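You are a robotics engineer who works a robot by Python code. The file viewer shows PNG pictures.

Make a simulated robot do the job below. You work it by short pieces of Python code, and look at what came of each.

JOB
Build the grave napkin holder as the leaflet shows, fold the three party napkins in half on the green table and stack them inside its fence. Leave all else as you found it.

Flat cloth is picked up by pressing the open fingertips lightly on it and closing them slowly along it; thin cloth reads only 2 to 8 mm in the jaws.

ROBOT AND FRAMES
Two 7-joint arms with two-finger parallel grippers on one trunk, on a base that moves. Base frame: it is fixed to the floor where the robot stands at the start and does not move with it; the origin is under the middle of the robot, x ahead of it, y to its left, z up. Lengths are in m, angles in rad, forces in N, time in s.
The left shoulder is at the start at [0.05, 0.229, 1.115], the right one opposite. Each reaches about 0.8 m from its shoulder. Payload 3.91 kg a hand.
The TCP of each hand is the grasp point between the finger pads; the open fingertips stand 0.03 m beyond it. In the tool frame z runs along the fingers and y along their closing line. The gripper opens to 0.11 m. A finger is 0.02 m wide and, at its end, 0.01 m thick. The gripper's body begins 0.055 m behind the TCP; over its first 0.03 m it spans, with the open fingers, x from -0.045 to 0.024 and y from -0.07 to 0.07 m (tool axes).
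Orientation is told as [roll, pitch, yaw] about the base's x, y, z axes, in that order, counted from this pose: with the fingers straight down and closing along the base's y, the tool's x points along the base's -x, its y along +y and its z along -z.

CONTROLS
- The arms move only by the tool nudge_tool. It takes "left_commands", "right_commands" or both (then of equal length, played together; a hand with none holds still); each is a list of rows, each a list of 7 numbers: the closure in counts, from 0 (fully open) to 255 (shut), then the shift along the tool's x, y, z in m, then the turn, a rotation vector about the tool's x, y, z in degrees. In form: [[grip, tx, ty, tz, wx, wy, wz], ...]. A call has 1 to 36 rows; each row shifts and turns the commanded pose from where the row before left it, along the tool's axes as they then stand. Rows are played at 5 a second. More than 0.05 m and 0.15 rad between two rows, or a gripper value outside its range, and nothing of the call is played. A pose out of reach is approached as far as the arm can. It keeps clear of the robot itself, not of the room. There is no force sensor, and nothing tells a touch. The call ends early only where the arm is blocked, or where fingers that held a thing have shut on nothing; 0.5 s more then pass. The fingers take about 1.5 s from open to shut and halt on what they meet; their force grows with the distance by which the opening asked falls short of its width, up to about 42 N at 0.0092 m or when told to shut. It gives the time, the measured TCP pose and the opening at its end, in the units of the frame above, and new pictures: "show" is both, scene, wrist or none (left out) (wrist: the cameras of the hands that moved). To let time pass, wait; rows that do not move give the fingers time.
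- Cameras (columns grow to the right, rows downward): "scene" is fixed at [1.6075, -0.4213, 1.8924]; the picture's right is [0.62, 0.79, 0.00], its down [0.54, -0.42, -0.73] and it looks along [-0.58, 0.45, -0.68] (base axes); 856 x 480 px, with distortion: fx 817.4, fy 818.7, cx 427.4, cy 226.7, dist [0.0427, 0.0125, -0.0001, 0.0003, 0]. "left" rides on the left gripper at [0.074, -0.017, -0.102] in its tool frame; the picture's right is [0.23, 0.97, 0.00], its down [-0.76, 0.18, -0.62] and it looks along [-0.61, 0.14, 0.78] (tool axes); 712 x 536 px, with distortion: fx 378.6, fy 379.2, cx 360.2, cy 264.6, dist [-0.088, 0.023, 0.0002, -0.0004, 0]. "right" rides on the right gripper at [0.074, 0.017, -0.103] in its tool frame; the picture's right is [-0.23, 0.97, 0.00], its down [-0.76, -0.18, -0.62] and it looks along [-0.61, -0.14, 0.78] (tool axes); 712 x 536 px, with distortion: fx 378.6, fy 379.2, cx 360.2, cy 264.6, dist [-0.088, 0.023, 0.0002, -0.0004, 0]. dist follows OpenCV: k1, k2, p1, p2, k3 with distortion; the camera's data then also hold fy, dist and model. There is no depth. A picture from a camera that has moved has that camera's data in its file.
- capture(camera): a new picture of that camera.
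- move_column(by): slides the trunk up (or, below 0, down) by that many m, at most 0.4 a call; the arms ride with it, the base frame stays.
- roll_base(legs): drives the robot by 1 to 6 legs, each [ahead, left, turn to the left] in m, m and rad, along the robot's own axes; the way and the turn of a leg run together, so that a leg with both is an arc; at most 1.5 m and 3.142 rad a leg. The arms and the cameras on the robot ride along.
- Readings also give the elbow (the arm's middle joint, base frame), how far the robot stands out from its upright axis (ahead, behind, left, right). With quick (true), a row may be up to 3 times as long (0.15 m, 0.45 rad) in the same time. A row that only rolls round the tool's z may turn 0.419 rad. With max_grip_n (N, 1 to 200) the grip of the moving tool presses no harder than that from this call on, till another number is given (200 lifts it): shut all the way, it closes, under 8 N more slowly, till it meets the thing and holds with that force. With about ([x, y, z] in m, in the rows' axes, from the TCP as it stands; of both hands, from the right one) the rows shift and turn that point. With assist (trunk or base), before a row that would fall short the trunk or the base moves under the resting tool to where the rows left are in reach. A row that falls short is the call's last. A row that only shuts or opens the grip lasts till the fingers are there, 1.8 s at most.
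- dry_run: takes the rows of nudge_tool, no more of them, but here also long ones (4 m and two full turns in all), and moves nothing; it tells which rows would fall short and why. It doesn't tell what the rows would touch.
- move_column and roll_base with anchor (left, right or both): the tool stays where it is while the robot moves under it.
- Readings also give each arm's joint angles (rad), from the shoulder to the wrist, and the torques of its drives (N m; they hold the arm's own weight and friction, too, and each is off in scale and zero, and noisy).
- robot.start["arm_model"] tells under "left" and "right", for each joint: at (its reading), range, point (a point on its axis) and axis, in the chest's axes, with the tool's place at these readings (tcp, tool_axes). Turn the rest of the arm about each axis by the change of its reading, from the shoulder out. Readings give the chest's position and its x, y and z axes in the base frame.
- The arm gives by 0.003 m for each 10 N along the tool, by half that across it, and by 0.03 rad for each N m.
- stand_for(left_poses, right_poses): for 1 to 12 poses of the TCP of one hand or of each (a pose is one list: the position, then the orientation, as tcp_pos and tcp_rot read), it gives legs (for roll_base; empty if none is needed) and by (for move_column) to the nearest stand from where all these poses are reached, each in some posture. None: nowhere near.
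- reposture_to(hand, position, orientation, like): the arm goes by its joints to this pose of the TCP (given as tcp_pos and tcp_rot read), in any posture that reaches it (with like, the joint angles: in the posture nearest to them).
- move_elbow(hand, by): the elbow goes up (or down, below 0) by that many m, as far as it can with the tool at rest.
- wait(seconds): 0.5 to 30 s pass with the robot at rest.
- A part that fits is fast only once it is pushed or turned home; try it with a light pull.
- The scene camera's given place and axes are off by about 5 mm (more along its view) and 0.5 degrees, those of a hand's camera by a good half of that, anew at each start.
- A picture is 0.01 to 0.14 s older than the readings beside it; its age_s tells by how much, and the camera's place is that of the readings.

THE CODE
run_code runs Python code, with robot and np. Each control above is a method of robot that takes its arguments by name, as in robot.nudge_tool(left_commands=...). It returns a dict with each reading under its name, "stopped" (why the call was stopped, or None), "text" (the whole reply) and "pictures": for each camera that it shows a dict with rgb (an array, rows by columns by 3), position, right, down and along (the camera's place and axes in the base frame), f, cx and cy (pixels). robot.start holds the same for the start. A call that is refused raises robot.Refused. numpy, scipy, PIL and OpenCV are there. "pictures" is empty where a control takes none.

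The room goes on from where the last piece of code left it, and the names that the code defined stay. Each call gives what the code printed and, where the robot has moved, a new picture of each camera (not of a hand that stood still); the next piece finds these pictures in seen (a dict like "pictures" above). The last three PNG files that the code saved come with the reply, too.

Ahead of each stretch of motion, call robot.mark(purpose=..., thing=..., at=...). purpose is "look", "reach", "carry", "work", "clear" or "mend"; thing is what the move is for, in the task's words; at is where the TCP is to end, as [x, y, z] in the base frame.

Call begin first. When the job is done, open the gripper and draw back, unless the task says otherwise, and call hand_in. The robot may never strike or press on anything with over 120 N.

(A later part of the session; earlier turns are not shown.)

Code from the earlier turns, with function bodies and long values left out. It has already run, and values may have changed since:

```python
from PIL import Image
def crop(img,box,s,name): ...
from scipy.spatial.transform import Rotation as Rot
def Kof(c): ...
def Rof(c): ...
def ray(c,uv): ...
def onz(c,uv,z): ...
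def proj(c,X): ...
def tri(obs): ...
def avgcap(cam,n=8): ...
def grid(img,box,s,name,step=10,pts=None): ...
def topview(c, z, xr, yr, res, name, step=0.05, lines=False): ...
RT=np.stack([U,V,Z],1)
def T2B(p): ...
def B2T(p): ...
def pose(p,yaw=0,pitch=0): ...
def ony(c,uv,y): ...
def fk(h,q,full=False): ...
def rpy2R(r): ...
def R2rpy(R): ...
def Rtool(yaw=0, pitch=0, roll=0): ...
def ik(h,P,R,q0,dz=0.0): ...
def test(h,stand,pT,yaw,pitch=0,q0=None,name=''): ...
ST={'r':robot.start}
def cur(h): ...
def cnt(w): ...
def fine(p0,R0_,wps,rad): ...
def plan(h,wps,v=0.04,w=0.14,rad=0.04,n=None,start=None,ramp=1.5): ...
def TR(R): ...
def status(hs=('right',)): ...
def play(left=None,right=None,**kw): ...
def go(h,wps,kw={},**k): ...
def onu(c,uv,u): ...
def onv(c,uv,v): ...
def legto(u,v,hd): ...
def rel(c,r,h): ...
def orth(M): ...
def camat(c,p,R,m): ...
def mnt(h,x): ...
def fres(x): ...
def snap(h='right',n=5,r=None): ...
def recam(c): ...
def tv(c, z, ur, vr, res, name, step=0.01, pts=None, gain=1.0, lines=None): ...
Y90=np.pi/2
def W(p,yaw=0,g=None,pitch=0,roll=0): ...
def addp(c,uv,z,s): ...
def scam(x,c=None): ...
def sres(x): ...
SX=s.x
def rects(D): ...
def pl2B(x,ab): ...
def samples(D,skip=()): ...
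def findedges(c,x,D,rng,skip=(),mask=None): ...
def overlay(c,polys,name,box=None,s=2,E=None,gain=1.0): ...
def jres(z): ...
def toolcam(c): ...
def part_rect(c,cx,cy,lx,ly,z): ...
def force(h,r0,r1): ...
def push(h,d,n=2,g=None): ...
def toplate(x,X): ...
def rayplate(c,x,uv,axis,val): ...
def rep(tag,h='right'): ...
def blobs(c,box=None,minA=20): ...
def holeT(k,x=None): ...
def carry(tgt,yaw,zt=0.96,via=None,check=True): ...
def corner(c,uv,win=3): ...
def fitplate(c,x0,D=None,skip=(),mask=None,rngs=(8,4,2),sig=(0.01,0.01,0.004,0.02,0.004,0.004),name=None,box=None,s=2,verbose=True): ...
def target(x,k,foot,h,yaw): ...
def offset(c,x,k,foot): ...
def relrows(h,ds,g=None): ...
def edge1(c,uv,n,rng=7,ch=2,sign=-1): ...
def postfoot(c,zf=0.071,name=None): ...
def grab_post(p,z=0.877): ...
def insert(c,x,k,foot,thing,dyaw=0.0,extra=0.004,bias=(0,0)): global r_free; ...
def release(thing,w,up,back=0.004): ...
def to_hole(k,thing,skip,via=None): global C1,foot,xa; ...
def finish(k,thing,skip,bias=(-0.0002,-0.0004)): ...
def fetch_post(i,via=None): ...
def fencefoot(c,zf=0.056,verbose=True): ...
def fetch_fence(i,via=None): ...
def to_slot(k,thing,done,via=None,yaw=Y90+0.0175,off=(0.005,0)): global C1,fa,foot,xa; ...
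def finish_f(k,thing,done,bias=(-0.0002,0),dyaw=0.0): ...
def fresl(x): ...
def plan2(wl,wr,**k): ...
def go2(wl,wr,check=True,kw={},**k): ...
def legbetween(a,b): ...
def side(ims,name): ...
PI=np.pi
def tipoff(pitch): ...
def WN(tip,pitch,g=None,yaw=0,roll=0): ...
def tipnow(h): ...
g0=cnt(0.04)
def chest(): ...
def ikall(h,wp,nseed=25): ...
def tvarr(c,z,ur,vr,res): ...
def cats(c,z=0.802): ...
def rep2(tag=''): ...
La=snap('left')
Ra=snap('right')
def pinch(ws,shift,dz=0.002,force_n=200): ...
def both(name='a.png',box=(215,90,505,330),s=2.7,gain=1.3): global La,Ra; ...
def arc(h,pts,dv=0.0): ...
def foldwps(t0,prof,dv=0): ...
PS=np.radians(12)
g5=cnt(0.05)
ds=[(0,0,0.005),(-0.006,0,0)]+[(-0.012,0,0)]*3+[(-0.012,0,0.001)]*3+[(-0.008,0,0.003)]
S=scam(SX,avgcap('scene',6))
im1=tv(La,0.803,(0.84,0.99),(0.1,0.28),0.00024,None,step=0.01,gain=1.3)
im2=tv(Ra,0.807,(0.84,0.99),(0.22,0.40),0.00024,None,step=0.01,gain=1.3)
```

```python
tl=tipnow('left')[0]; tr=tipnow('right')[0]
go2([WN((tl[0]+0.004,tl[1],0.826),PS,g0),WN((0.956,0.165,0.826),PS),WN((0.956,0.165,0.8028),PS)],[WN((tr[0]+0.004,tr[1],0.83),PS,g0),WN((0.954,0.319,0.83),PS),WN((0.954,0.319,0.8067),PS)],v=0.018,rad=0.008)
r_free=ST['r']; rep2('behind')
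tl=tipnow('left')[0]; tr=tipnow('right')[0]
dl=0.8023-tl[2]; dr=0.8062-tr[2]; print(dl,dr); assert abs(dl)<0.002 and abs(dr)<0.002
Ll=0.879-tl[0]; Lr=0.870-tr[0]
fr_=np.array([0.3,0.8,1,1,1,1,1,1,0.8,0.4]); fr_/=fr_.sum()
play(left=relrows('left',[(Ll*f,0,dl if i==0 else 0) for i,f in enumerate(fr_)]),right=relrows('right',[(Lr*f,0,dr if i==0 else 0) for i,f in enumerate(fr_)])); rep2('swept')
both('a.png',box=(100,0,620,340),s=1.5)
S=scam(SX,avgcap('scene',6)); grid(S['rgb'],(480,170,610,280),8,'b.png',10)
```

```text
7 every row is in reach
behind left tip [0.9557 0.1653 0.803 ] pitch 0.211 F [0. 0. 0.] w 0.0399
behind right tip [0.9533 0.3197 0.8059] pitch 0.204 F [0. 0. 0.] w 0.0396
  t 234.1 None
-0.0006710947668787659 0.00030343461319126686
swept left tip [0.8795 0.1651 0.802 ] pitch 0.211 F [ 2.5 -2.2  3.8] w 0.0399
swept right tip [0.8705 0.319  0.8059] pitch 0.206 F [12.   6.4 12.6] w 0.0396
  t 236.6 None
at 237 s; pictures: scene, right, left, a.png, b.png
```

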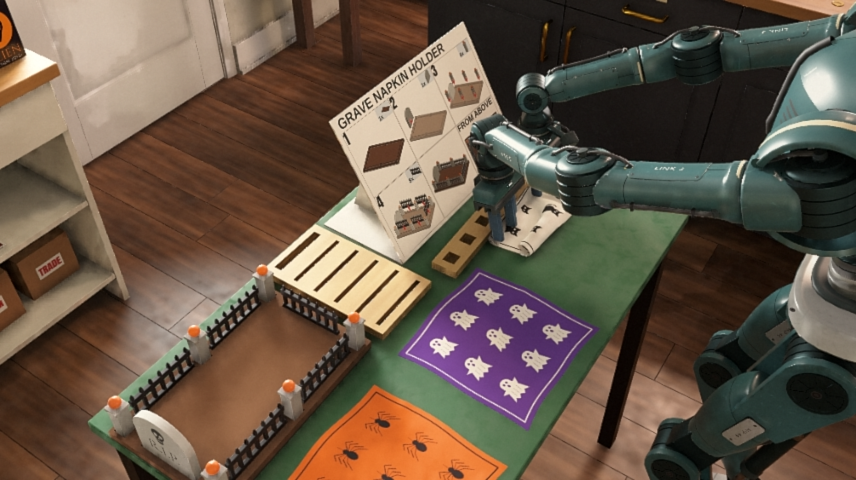

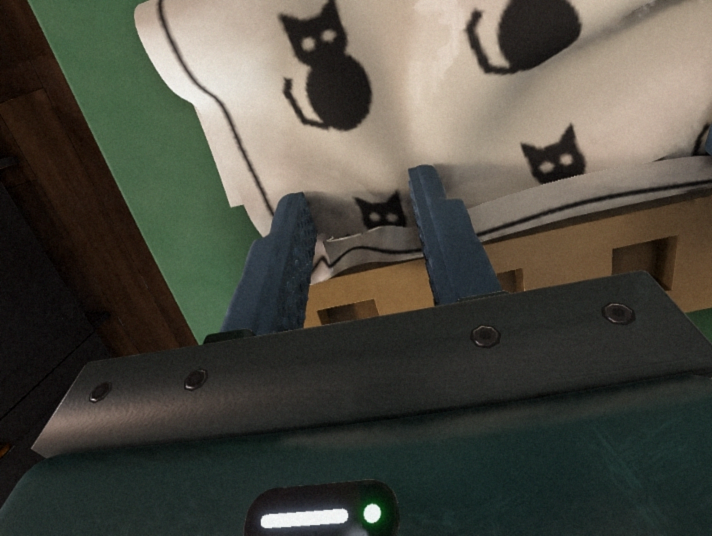

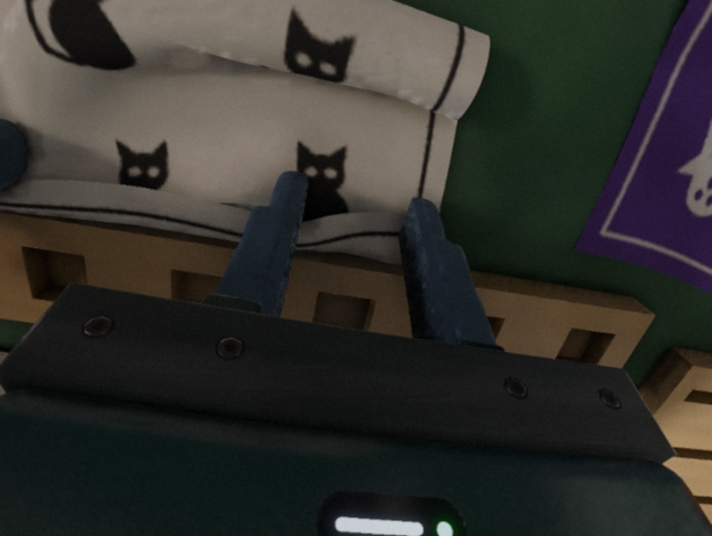

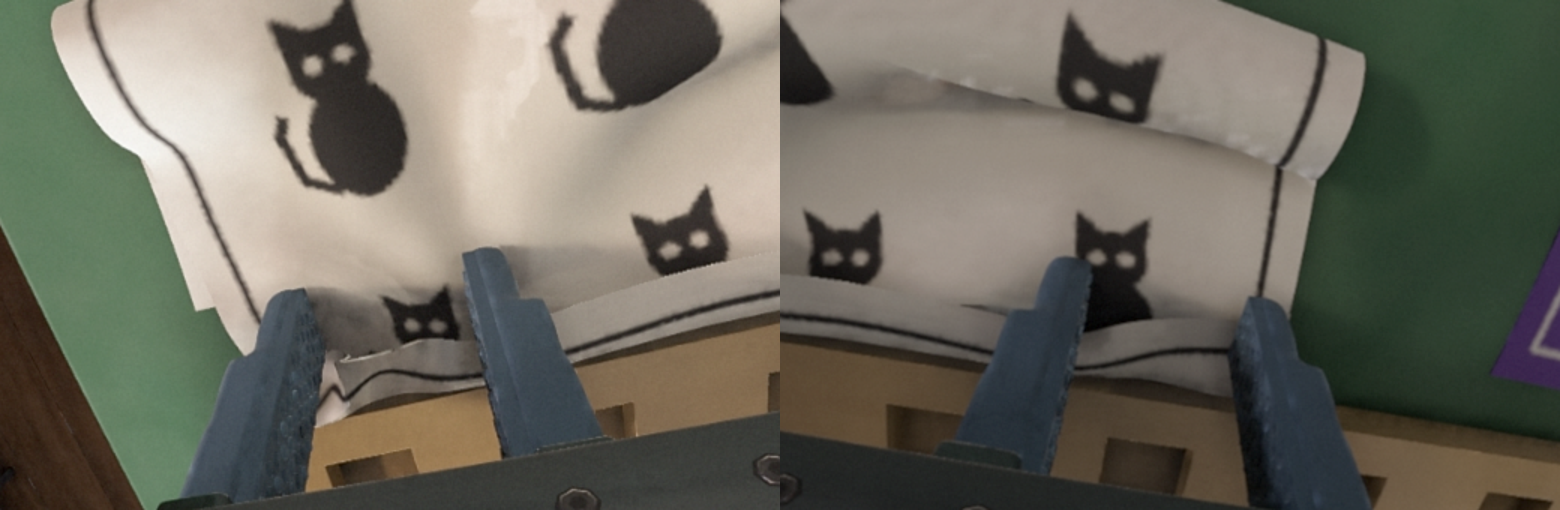

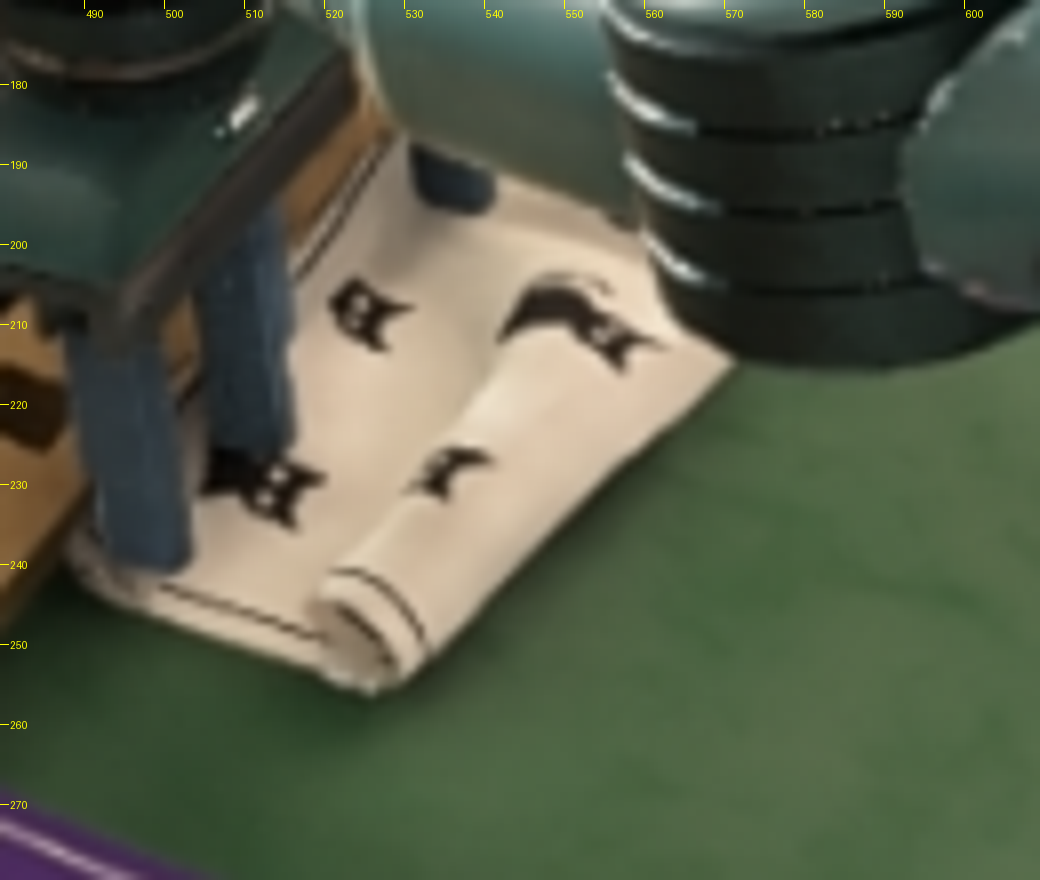

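```python
tl=tipnow('left')[0]; tr=tipnow('right')[0]
go2([WN(tl+[0.004,0,0.03],PS),WN((0.92,tl[1],0.875),0.0)],[WN(tr+[0.004,0,0.03],PS),WN((0.918,tr[1],0.879),0.0)],v=0.02,rad=0.015)
rep2('up')
both('a.png',box=(0,0,712,340),s=1.1)
im1=tv(La,0.803,(0.82,1.0),(0.1,0.40),0.0004,None,step=0.02,gain=1.3)
im2=tv(Ra,0.807,(0.82,1.0),(0.1,0.40),0.0004,None,step=0.02,gain=1.3)
side([im2,im1],'c.png')
S=scam(SX,avgcap('scene',6)); grid(S['rgb'],(470,160,610,280),8,'b.png',10)
```

```text
6 every row is in reach
up left tip [0.9192 0.1646 0.8752] pitch 0.005 F [-4.7  2.7 -3.5] w 0.0399
up right tip [0.9176 0.319  0.8784] pitch -0.000 F [-3.9 -1.4 -1. ] w 0.0396
  t 238.4 None
at 238 s; pictures: scene, right, left, a.png, c.png, b.png
```

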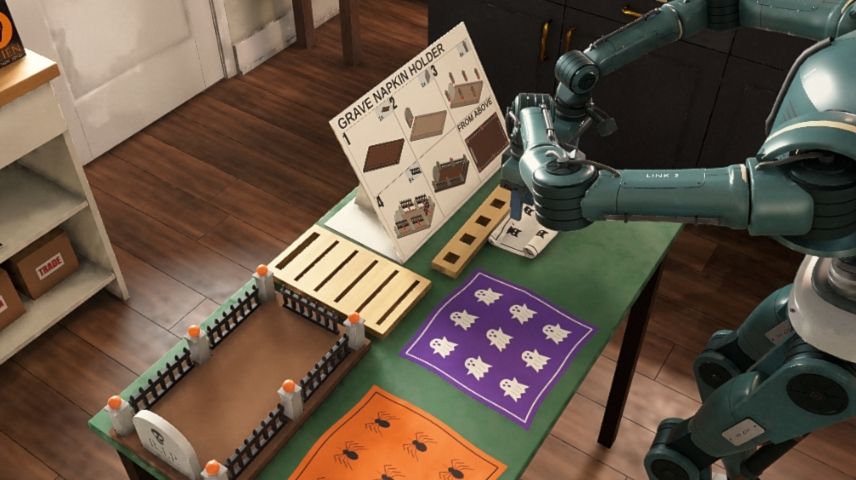

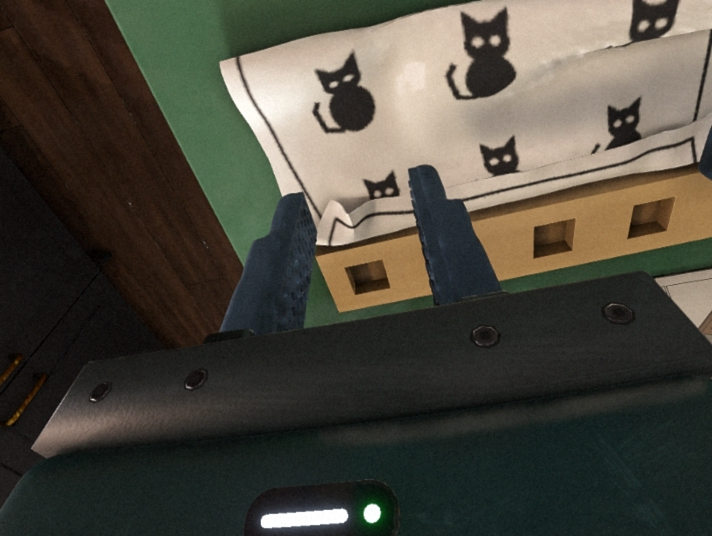

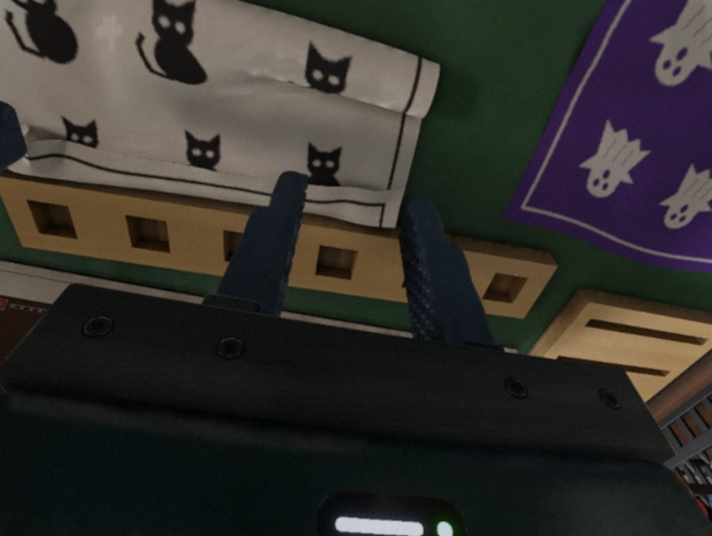

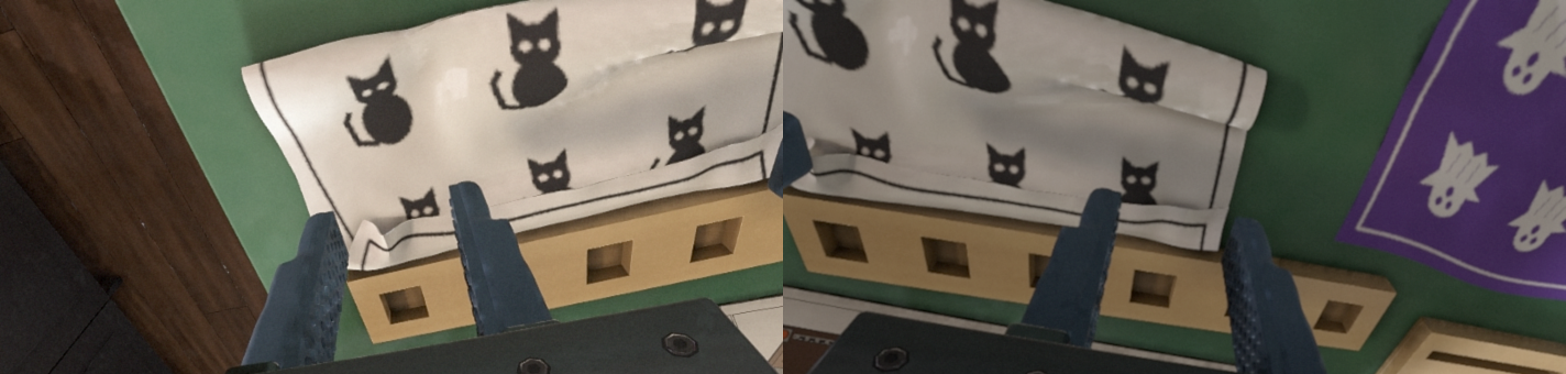

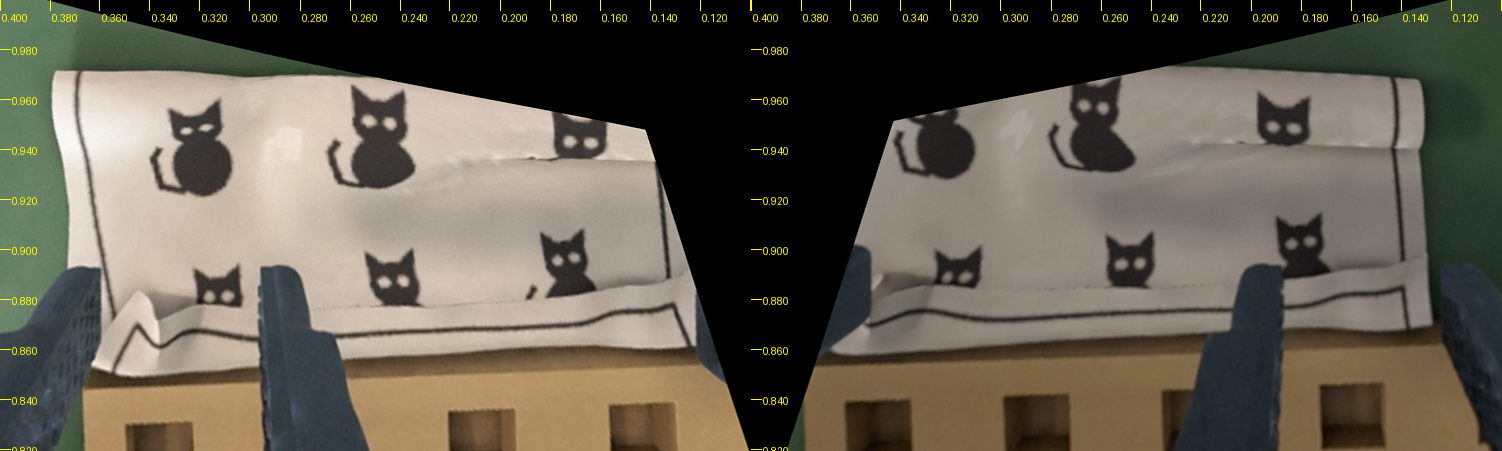

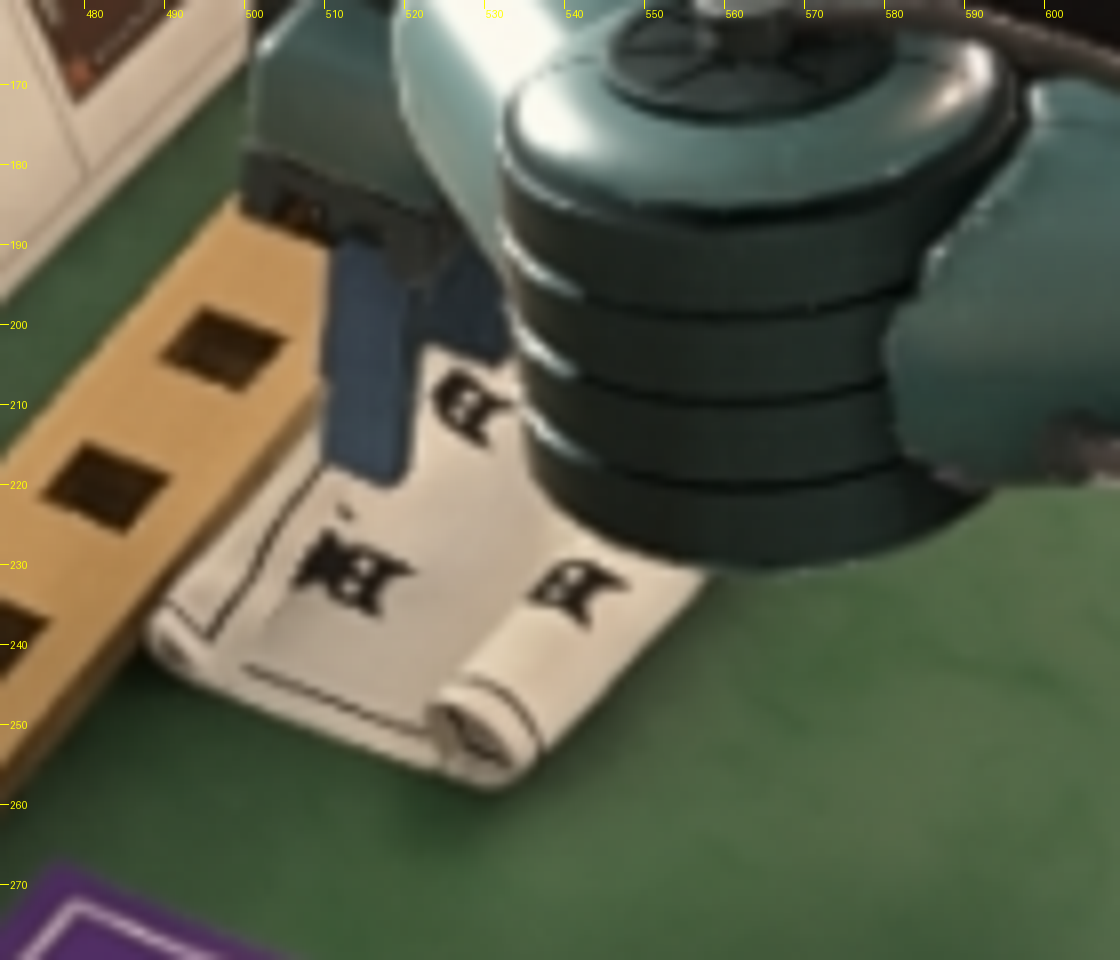

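```python
robot.mark(purpose='mend',thing='white napkin',at=list(WN((0.965,0.172,0.802),0)[0]))
go2([WN((0.917,0.170,0.82),0),WN((0.917,0.170,0.8015),0)],[WN((0.907,0.325,0.824),0),WN((0.907,0.325,0.8054),0)],v=0.016,rad=0.006)
rep2('down'); r_free=ST['r']
fr_=np.array([0.4,1,1,1,1,1,0.5]); fr_/=fr_.sum()
play(left=relrows('left',[(0.048*f,0,0) for f in fr_]),right=relrows('right',[(0.064*f,0,0) for f in fr_])); rep2('back')
both('a.png',box=(0,0,712,340),s=1.1)
im1=tv(La,0.803,(0.84,1.04),(0.1,0.40),0.0004,None,step=0.02,gain=1.3)
im2=tv(Ra,0.807,(0.84,1.04),(0.1,0.40),0.0004,None,step=0.02,gain=1.3)
side([im2,im1],'c.png')
S=scam(SX,avgcap('scene',6)); grid(S['rgb'],(470,160,610,280),8,'b.png',10)
```

```text
6 every row is in reach
down left tip [0.9174 0.1709 0.8011] pitch -0.005 F [-0.9 -1.3 -0.2] w 0.0399
down right tip [0.9073 0.325  0.8062] pitch 0.002 F [2.8 3.3 3. ] w 0.0396
  t 240.1 None
back left tip [0.965  0.1704 0.8012] pitch -0.005 F [ 1.8  1.3 -0.9] w 0.0399
back right tip [0.9709 0.3253 0.8062] pitch -0.000 F [-0.8 -2.  -2.3] w 0.0396
  t 242.0 None
at 242 s; pictures: scene, right, left, a.png, c.png, b.png
```

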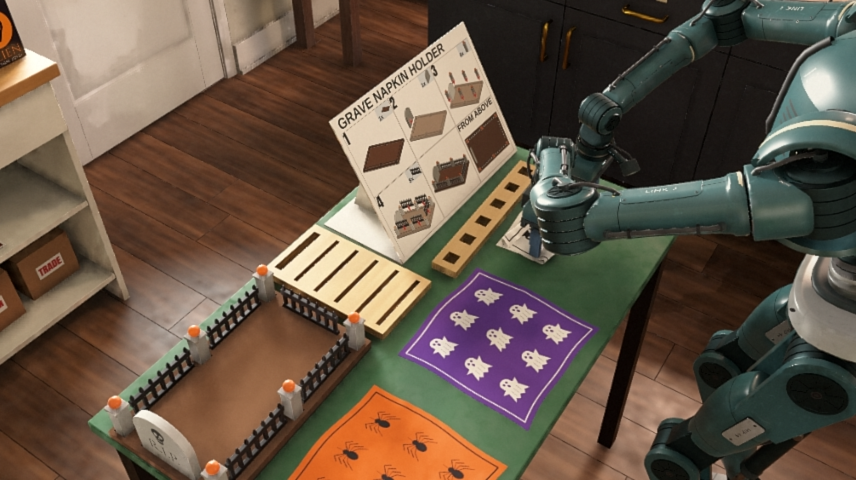

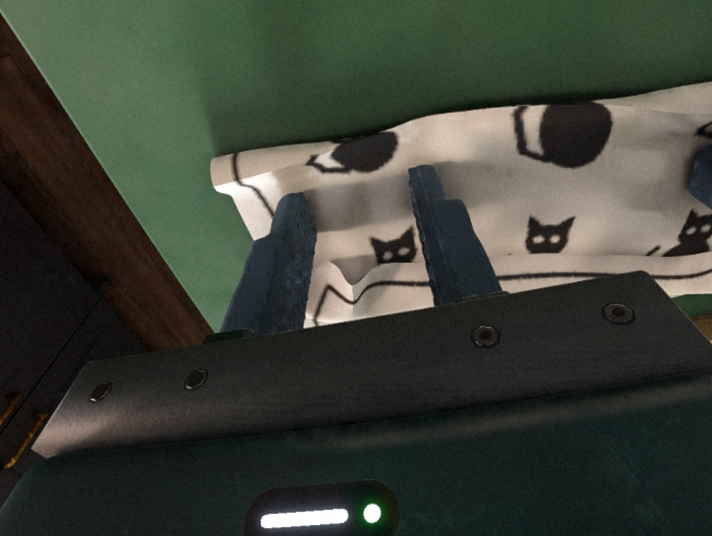

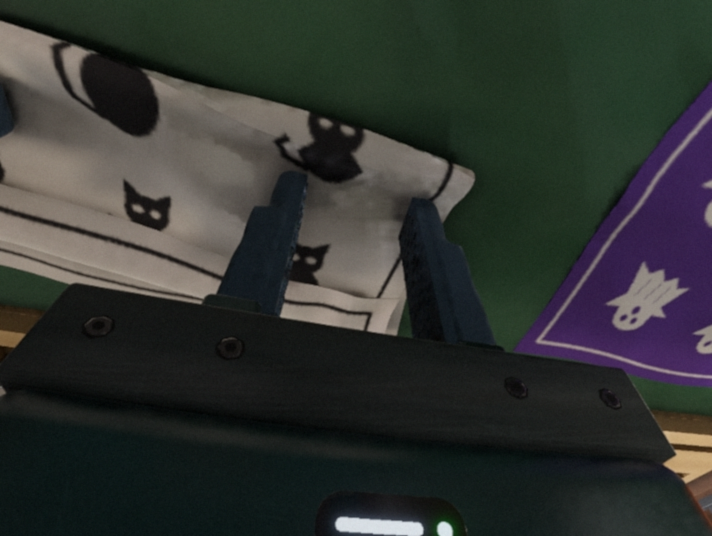

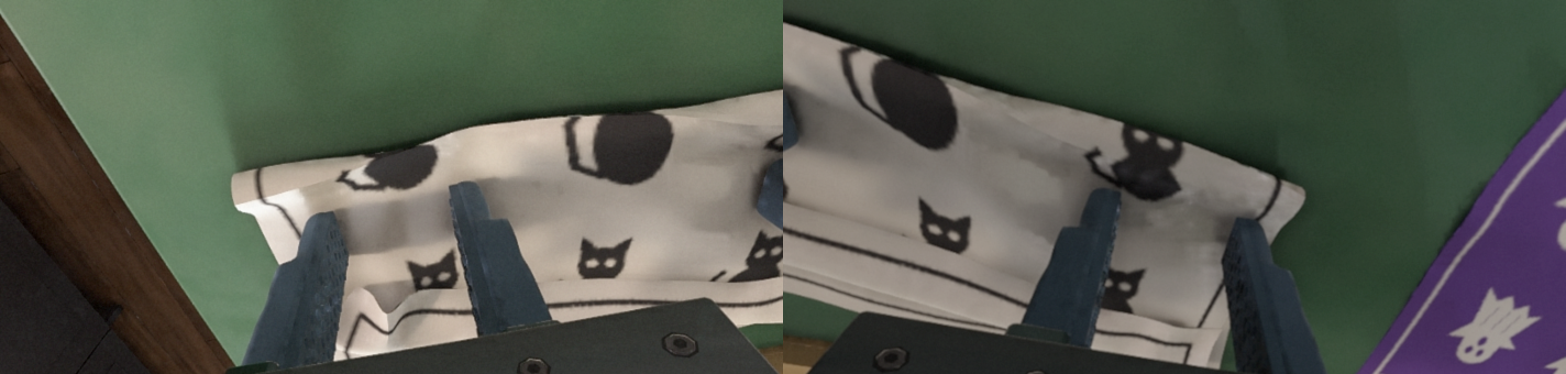

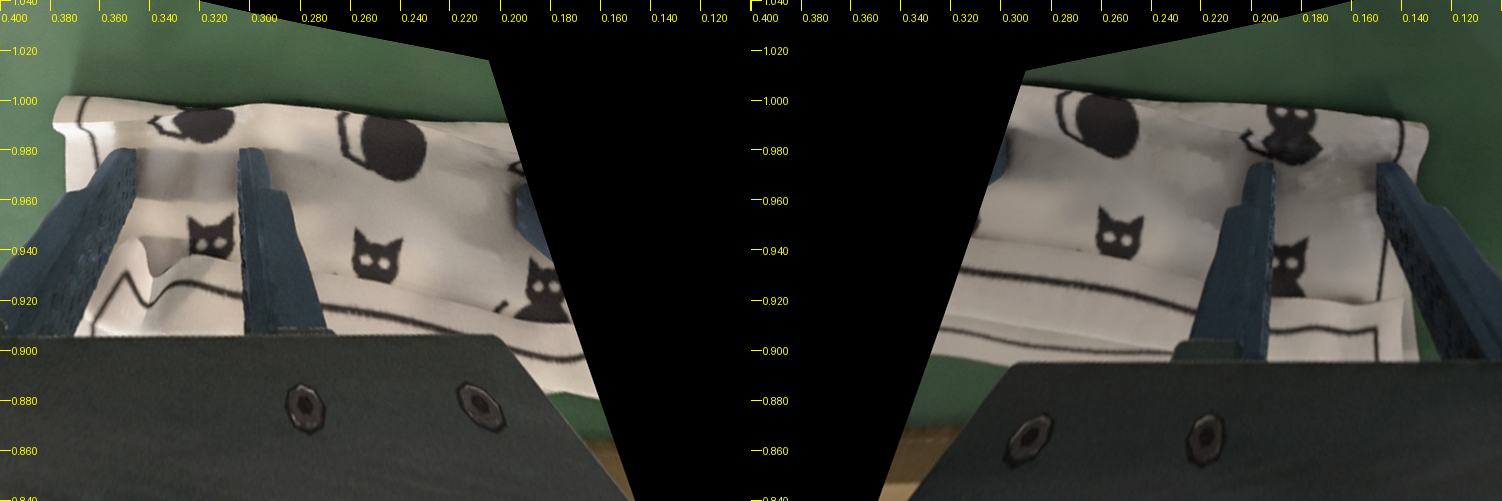

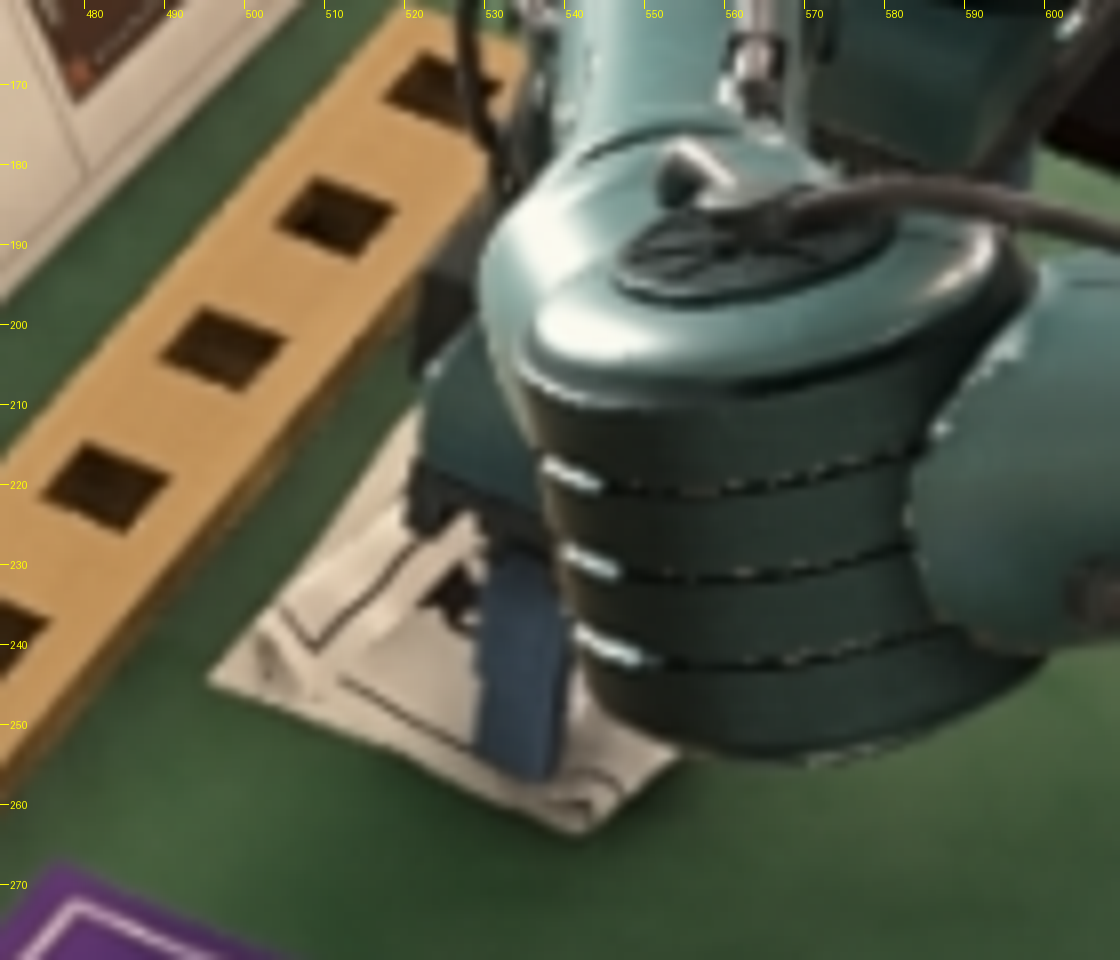

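```python
status(('left','right'))
both('a.png',box=(100,20,612,400),s=1.6)
a=tv(Ra,0.807,(0.85,1.06),(0.24,0.42),0.0003,None,gain=1.3); b=tv(La,0.803,(0.85,1.06),(0.08,0.26),0.0003,None,gain=1.3)
side([a,b],'b.png')
S=scam(SX,avgcap('scene',4)); Image.fromarray(S['rgb']).resize((1712,960),Image.BICUBIC).save('c.png')
```

```text
left T [0.9648 0.1704 0.8312] rpy [ 0.     -0.005   3.1402] w 0.0399 elb [ 1.101 -0.075  1.13 ] q [1.218, 0.41, -1.758, 1.456, 1.265, -1.218, 1.136] tq [16.56, -0.41, 7.13, 0.45, 0.02, -0.22, 0.02]
right T [0.9709 0.3253 0.8362] rpy [ 0.     0.    -3.139] w 0.0396 elb [1.094 0.575 1.142] q [1.272, 0.344, -1.827, 1.449, 1.318, -1.192, 1.183] tq [16.55, -1.21, 8.47, -0.32, 0.62, -0.3, -0.23]
t 242.0 chest [1.4253 0.2577 1.2341] hd -3.139 stopped None
at 242 s; pictures: a.png, b.png, c.png
```

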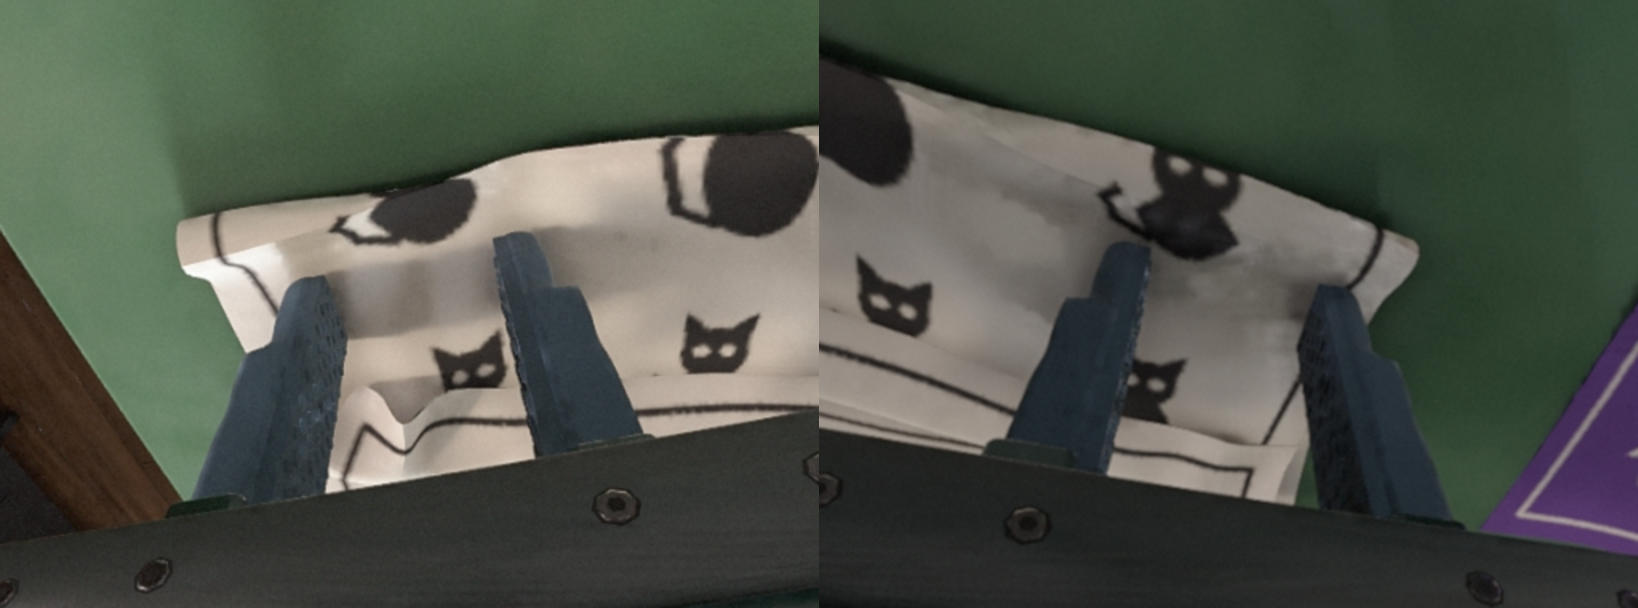

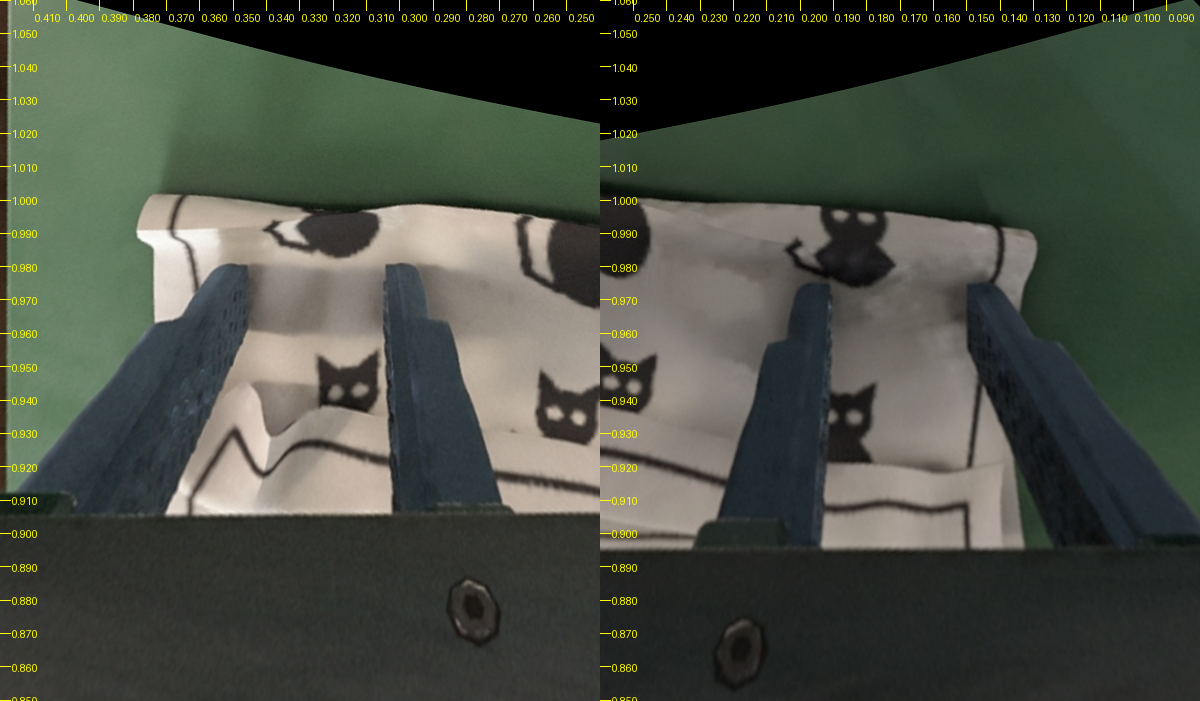

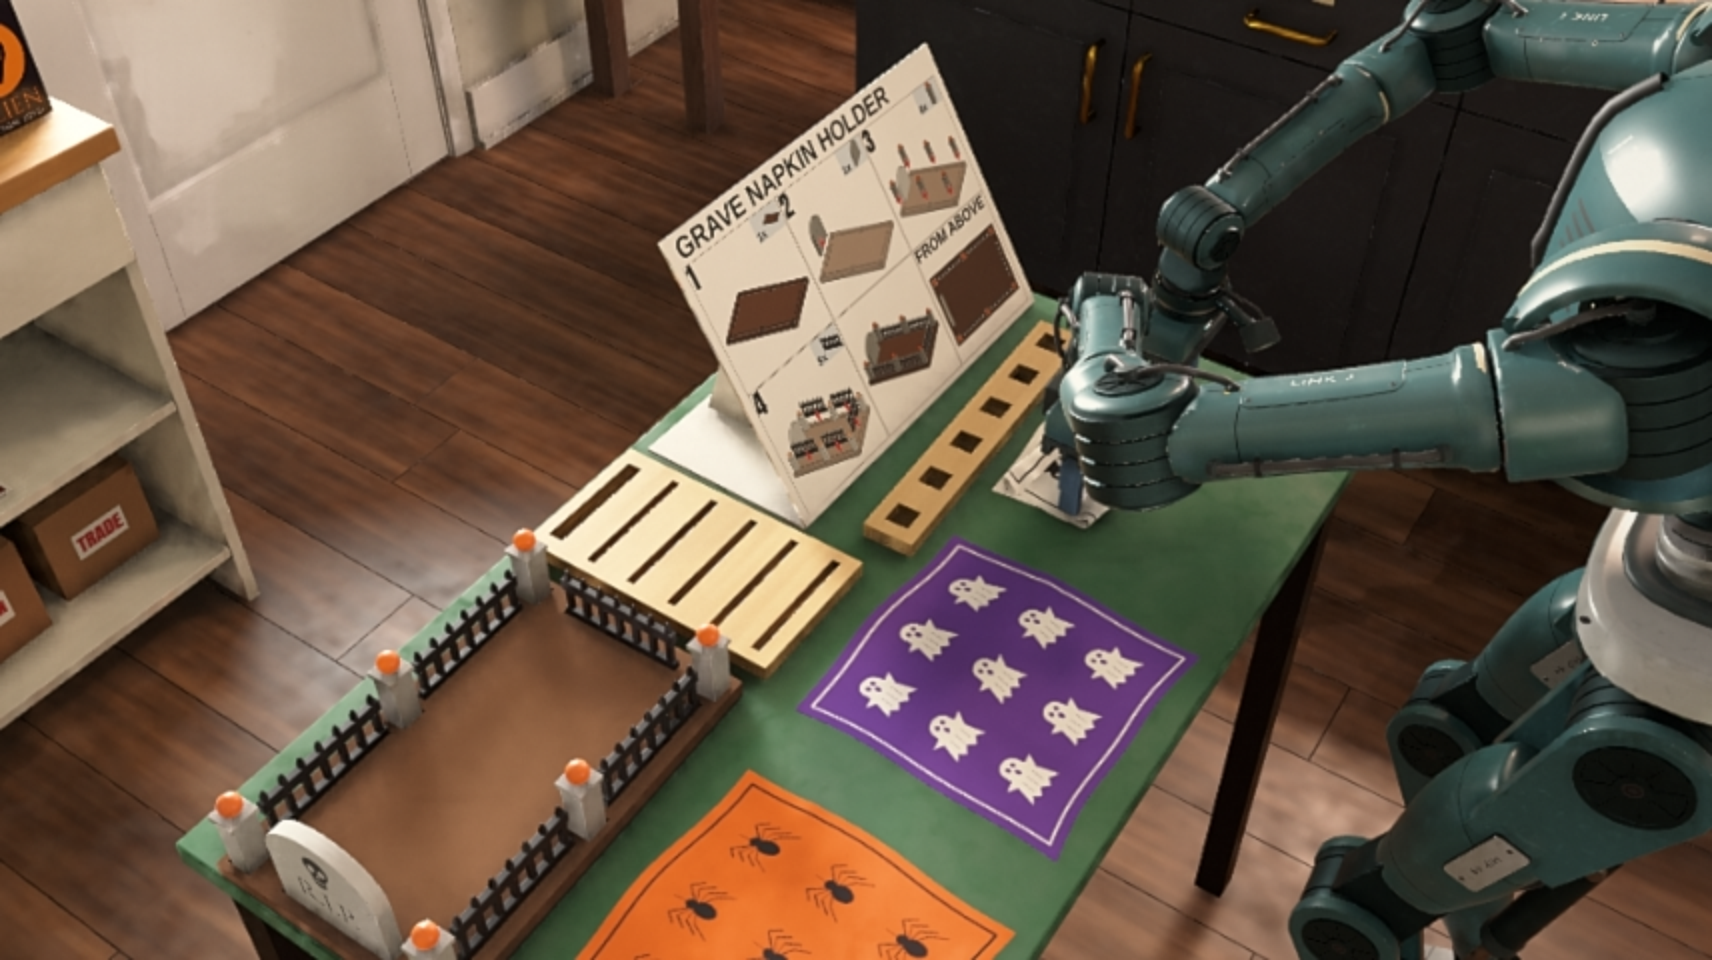

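```python
def WT(tip,yaw,g=None,tilt=0.0,lean=0.0):
    # tip = midpoint between the fingertips; yaw relative to pi; tilt>0: fingers point toward +u (body leans to -u, so the -u finger is the lower)
    Rt=RT@Rot.from_euler('y',-tilt).as_matrix()@Rot.from_euler('x',lean).as_matrix()@RT.T
    R=Rt@Rtool(PI+yaw,0,0)
    return (T2B(tip)-R@np.array([0,0,0.03]),R,g)
def tips(h,r=None):
    r=r or ST['r']; p=np.array(r[h+'_tcp_pos']); R=rpy2R(r[h+'_tcp_rot']); w=r[h+'_width']
    a=[B2T(p+R@np.array([0,s*(w/2+0.005),0.03])) for s in (-1,1)]
    return sorted(a,key=lambda x:x[0])
w=WT((0.9,0.2,0.83),Y90,tilt=0.2); print(B2T(w[1][:,2]),B2T(w[1][:,0]),B2T(w[1][:,1]),Y90)
g1=cnt(0.014)
wl=[WT((0.965,0.168,0.815),0,g0),WT((0.95,0.150,0.835),-0.5,g0),WT((0.935,0.150,0.835),-1.2,g1),WT((0.930,0.165,0.825),-PI/2,g1)]
wr=[WT((0.971,0.327,0.820),0,g0),WT((0.96,0.345,0.84),0.5,g0),WT((0.945,0.345,0.84),1.2,g1),WT((0.940,0.335,0.83),PI/2,g1)]
a,b=plan2(wl,wr,v=0.025,w=0.14,rad=0.01)
print(len(a),robot.dry_run(left_commands=a,right_commands=b)['text'])
for h in ('left','right'): print([j['range'] for j in robot.start['arm_model'][h]['joints']] if 'joints' in robot.start['arm_model'][h] else robot.start['arm_model'][h])
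```

```text
[ 0.1987 -0.     -0.9801] [0. 1. 0.] [ 0.9801 -0.      0.1987] 1.5707963267948966
14 every row is in reach
{'at': [-0.2625, 2.02563, 0.4585, 1.92405, 2.04483, -1.57149, 0.51993], 'range': [[-1.15192, 2.96706], [-0.40143, 2.56563], [-2.56563, 2.56563], [0.03491, 2.51327], [-2.86234, 2.86234], [-2.00713, 2.00713], [-3.00197, 3.00197]], 'point': [[0.05, 0.1646, 0.0], [0.05, 0.229, 0.0], [0.0606, 0.3125, 0.0395], [0.1047, 0.5036, 0.1345], [0.1971, 0.4718, 0.1431], [0.3745, 0.3711, 0.1421], [0.3741, 0.371, 0.0871]], 'axis': [[0.0, -1.0, 0.0], [0.9658, 0.0, -0.2594], [-0.114, -0.8984, -0.4242], [0.2185, 0.3939, -0.8928], [-0.8699, 0.4932, 0.0047], [-0.4932, -0.8699, 0.0067], [0.0081, 0.0032, 1.0]], 'slides': [False, False, False, False, False, False, False], 'tcp': [0.373, 0.3705, -0.0479], 'tool_axes': [[-1.0, -0.0042, 0.0081], [-0.0042, 1.0, -0.0031], [-0.0081, -0.0032, -1.0]]}
{'at': [1.72473, 0.29426, -1.5036, 1.51791, 1.70903, -1.68616, 1.23273], 'range': [[-1.15192, 2.96706], [-0.40143, 2.56563], [-2.56563, 2.56563], [0.03491, 2.51327], [-2.86234, 2.86234], [-2.00713, 2.00713], [-3.00197, 3.00197]], 'point': [[0.05, -0.1646, 0.0], [0.05, -0.229, 0.0], [0.138, -0.256, 0.0136], [0.3487, -0.2998, 0.0477], [0.3985, -0.2165, 0.0619], [0.4649, -0.0251, 0.086], [0.4651, -0.025, 0.031]], 'axis': [[0.0, -1.0, 0.0], [0.1533, 0.0, -0.9882], [0.9457, -0.29, 0.1467], [-0.1722, -0.0642, 0.983], [0.3253, 0.9382, 0.1183], [0.9447, -0.328, 0.0038], [0.0046, 0.0017, -1.0]], 'slides': [False, False, False, False, False, False, False], 'tcp': [0.4657, -0.0248, -0.104], 'tool_axes': [[-1.0, -0.004, -0.0047], [-0.004, 1.0, 0.0017], [0.0046, 0.0017, -1.0]]}
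at 242 s; pictures: scene
```

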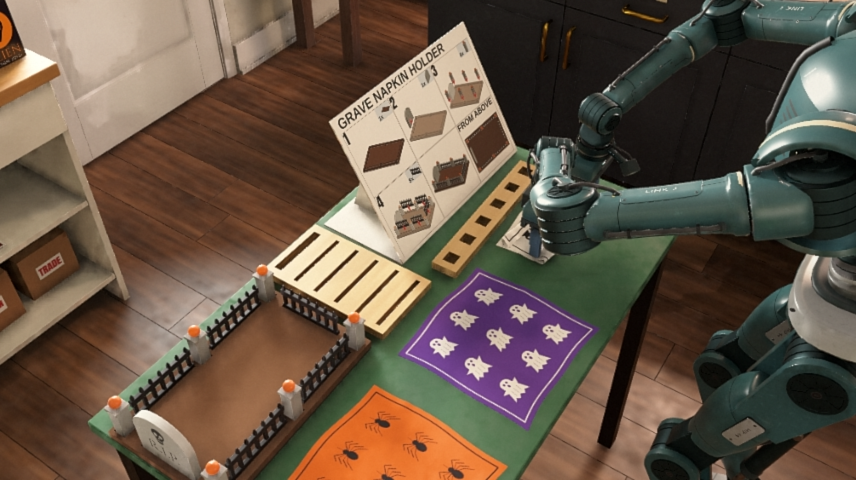

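```python
robot.mark(purpose='mend',thing='turned-back edge of the white napkin',at=list(map(float,T2B([0.94,0.335,0.86]))))
play(left=a,right=b); r_free=ST['r']; status(('left','right'))
print(tips('left'),tips('right'))
both('a.png',box=(130,20,590,380),s=1.8)
a_=tv(Ra,0.807,(0.84,1.04),(0.20,0.42),0.0003,None,gain=1.3); b_=tv(La,0.803,(0.84,1.04),(0.08,0.30),0.0003,None,gain=1.3)
side([a_,b_],'b.png')
```

```text
left T [0.9293 0.1651 0.8552] rpy [-0.001  0.     1.568] w 0.0139 elb [ 1.088 -0.065  1.156] q [1.318, 0.374, -1.806, 1.342, 1.405, -1.203, -0.541] tq [17.03, -1.03, 7.1, -0.19, 0.03, -0.34, 0.02]
right T [0.94   0.3344 0.8592] rpy [-0.002  0.    -1.572] w 0.0139 elb [1.085 0.57  1.166] q [1.361, 0.33, -1.866, 1.37, 1.435, -1.178, -0.475] tq [17.58, -0.83, 8.65, -0.29, 0.26, -0.21, -0.16]
t 245.3 chest [1.4254 0.2578 1.2344] hd -3.139 stopped None
[array([0.9174, 0.1652, 0.8252]), array([0.9413, 0.1651, 0.8252])] [array([0.928 , 0.3344, 0.8292]), array([0.9519, 0.3343, 0.8292])]
at 245 s; pictures: scene, right, left, a.png, b.png
```

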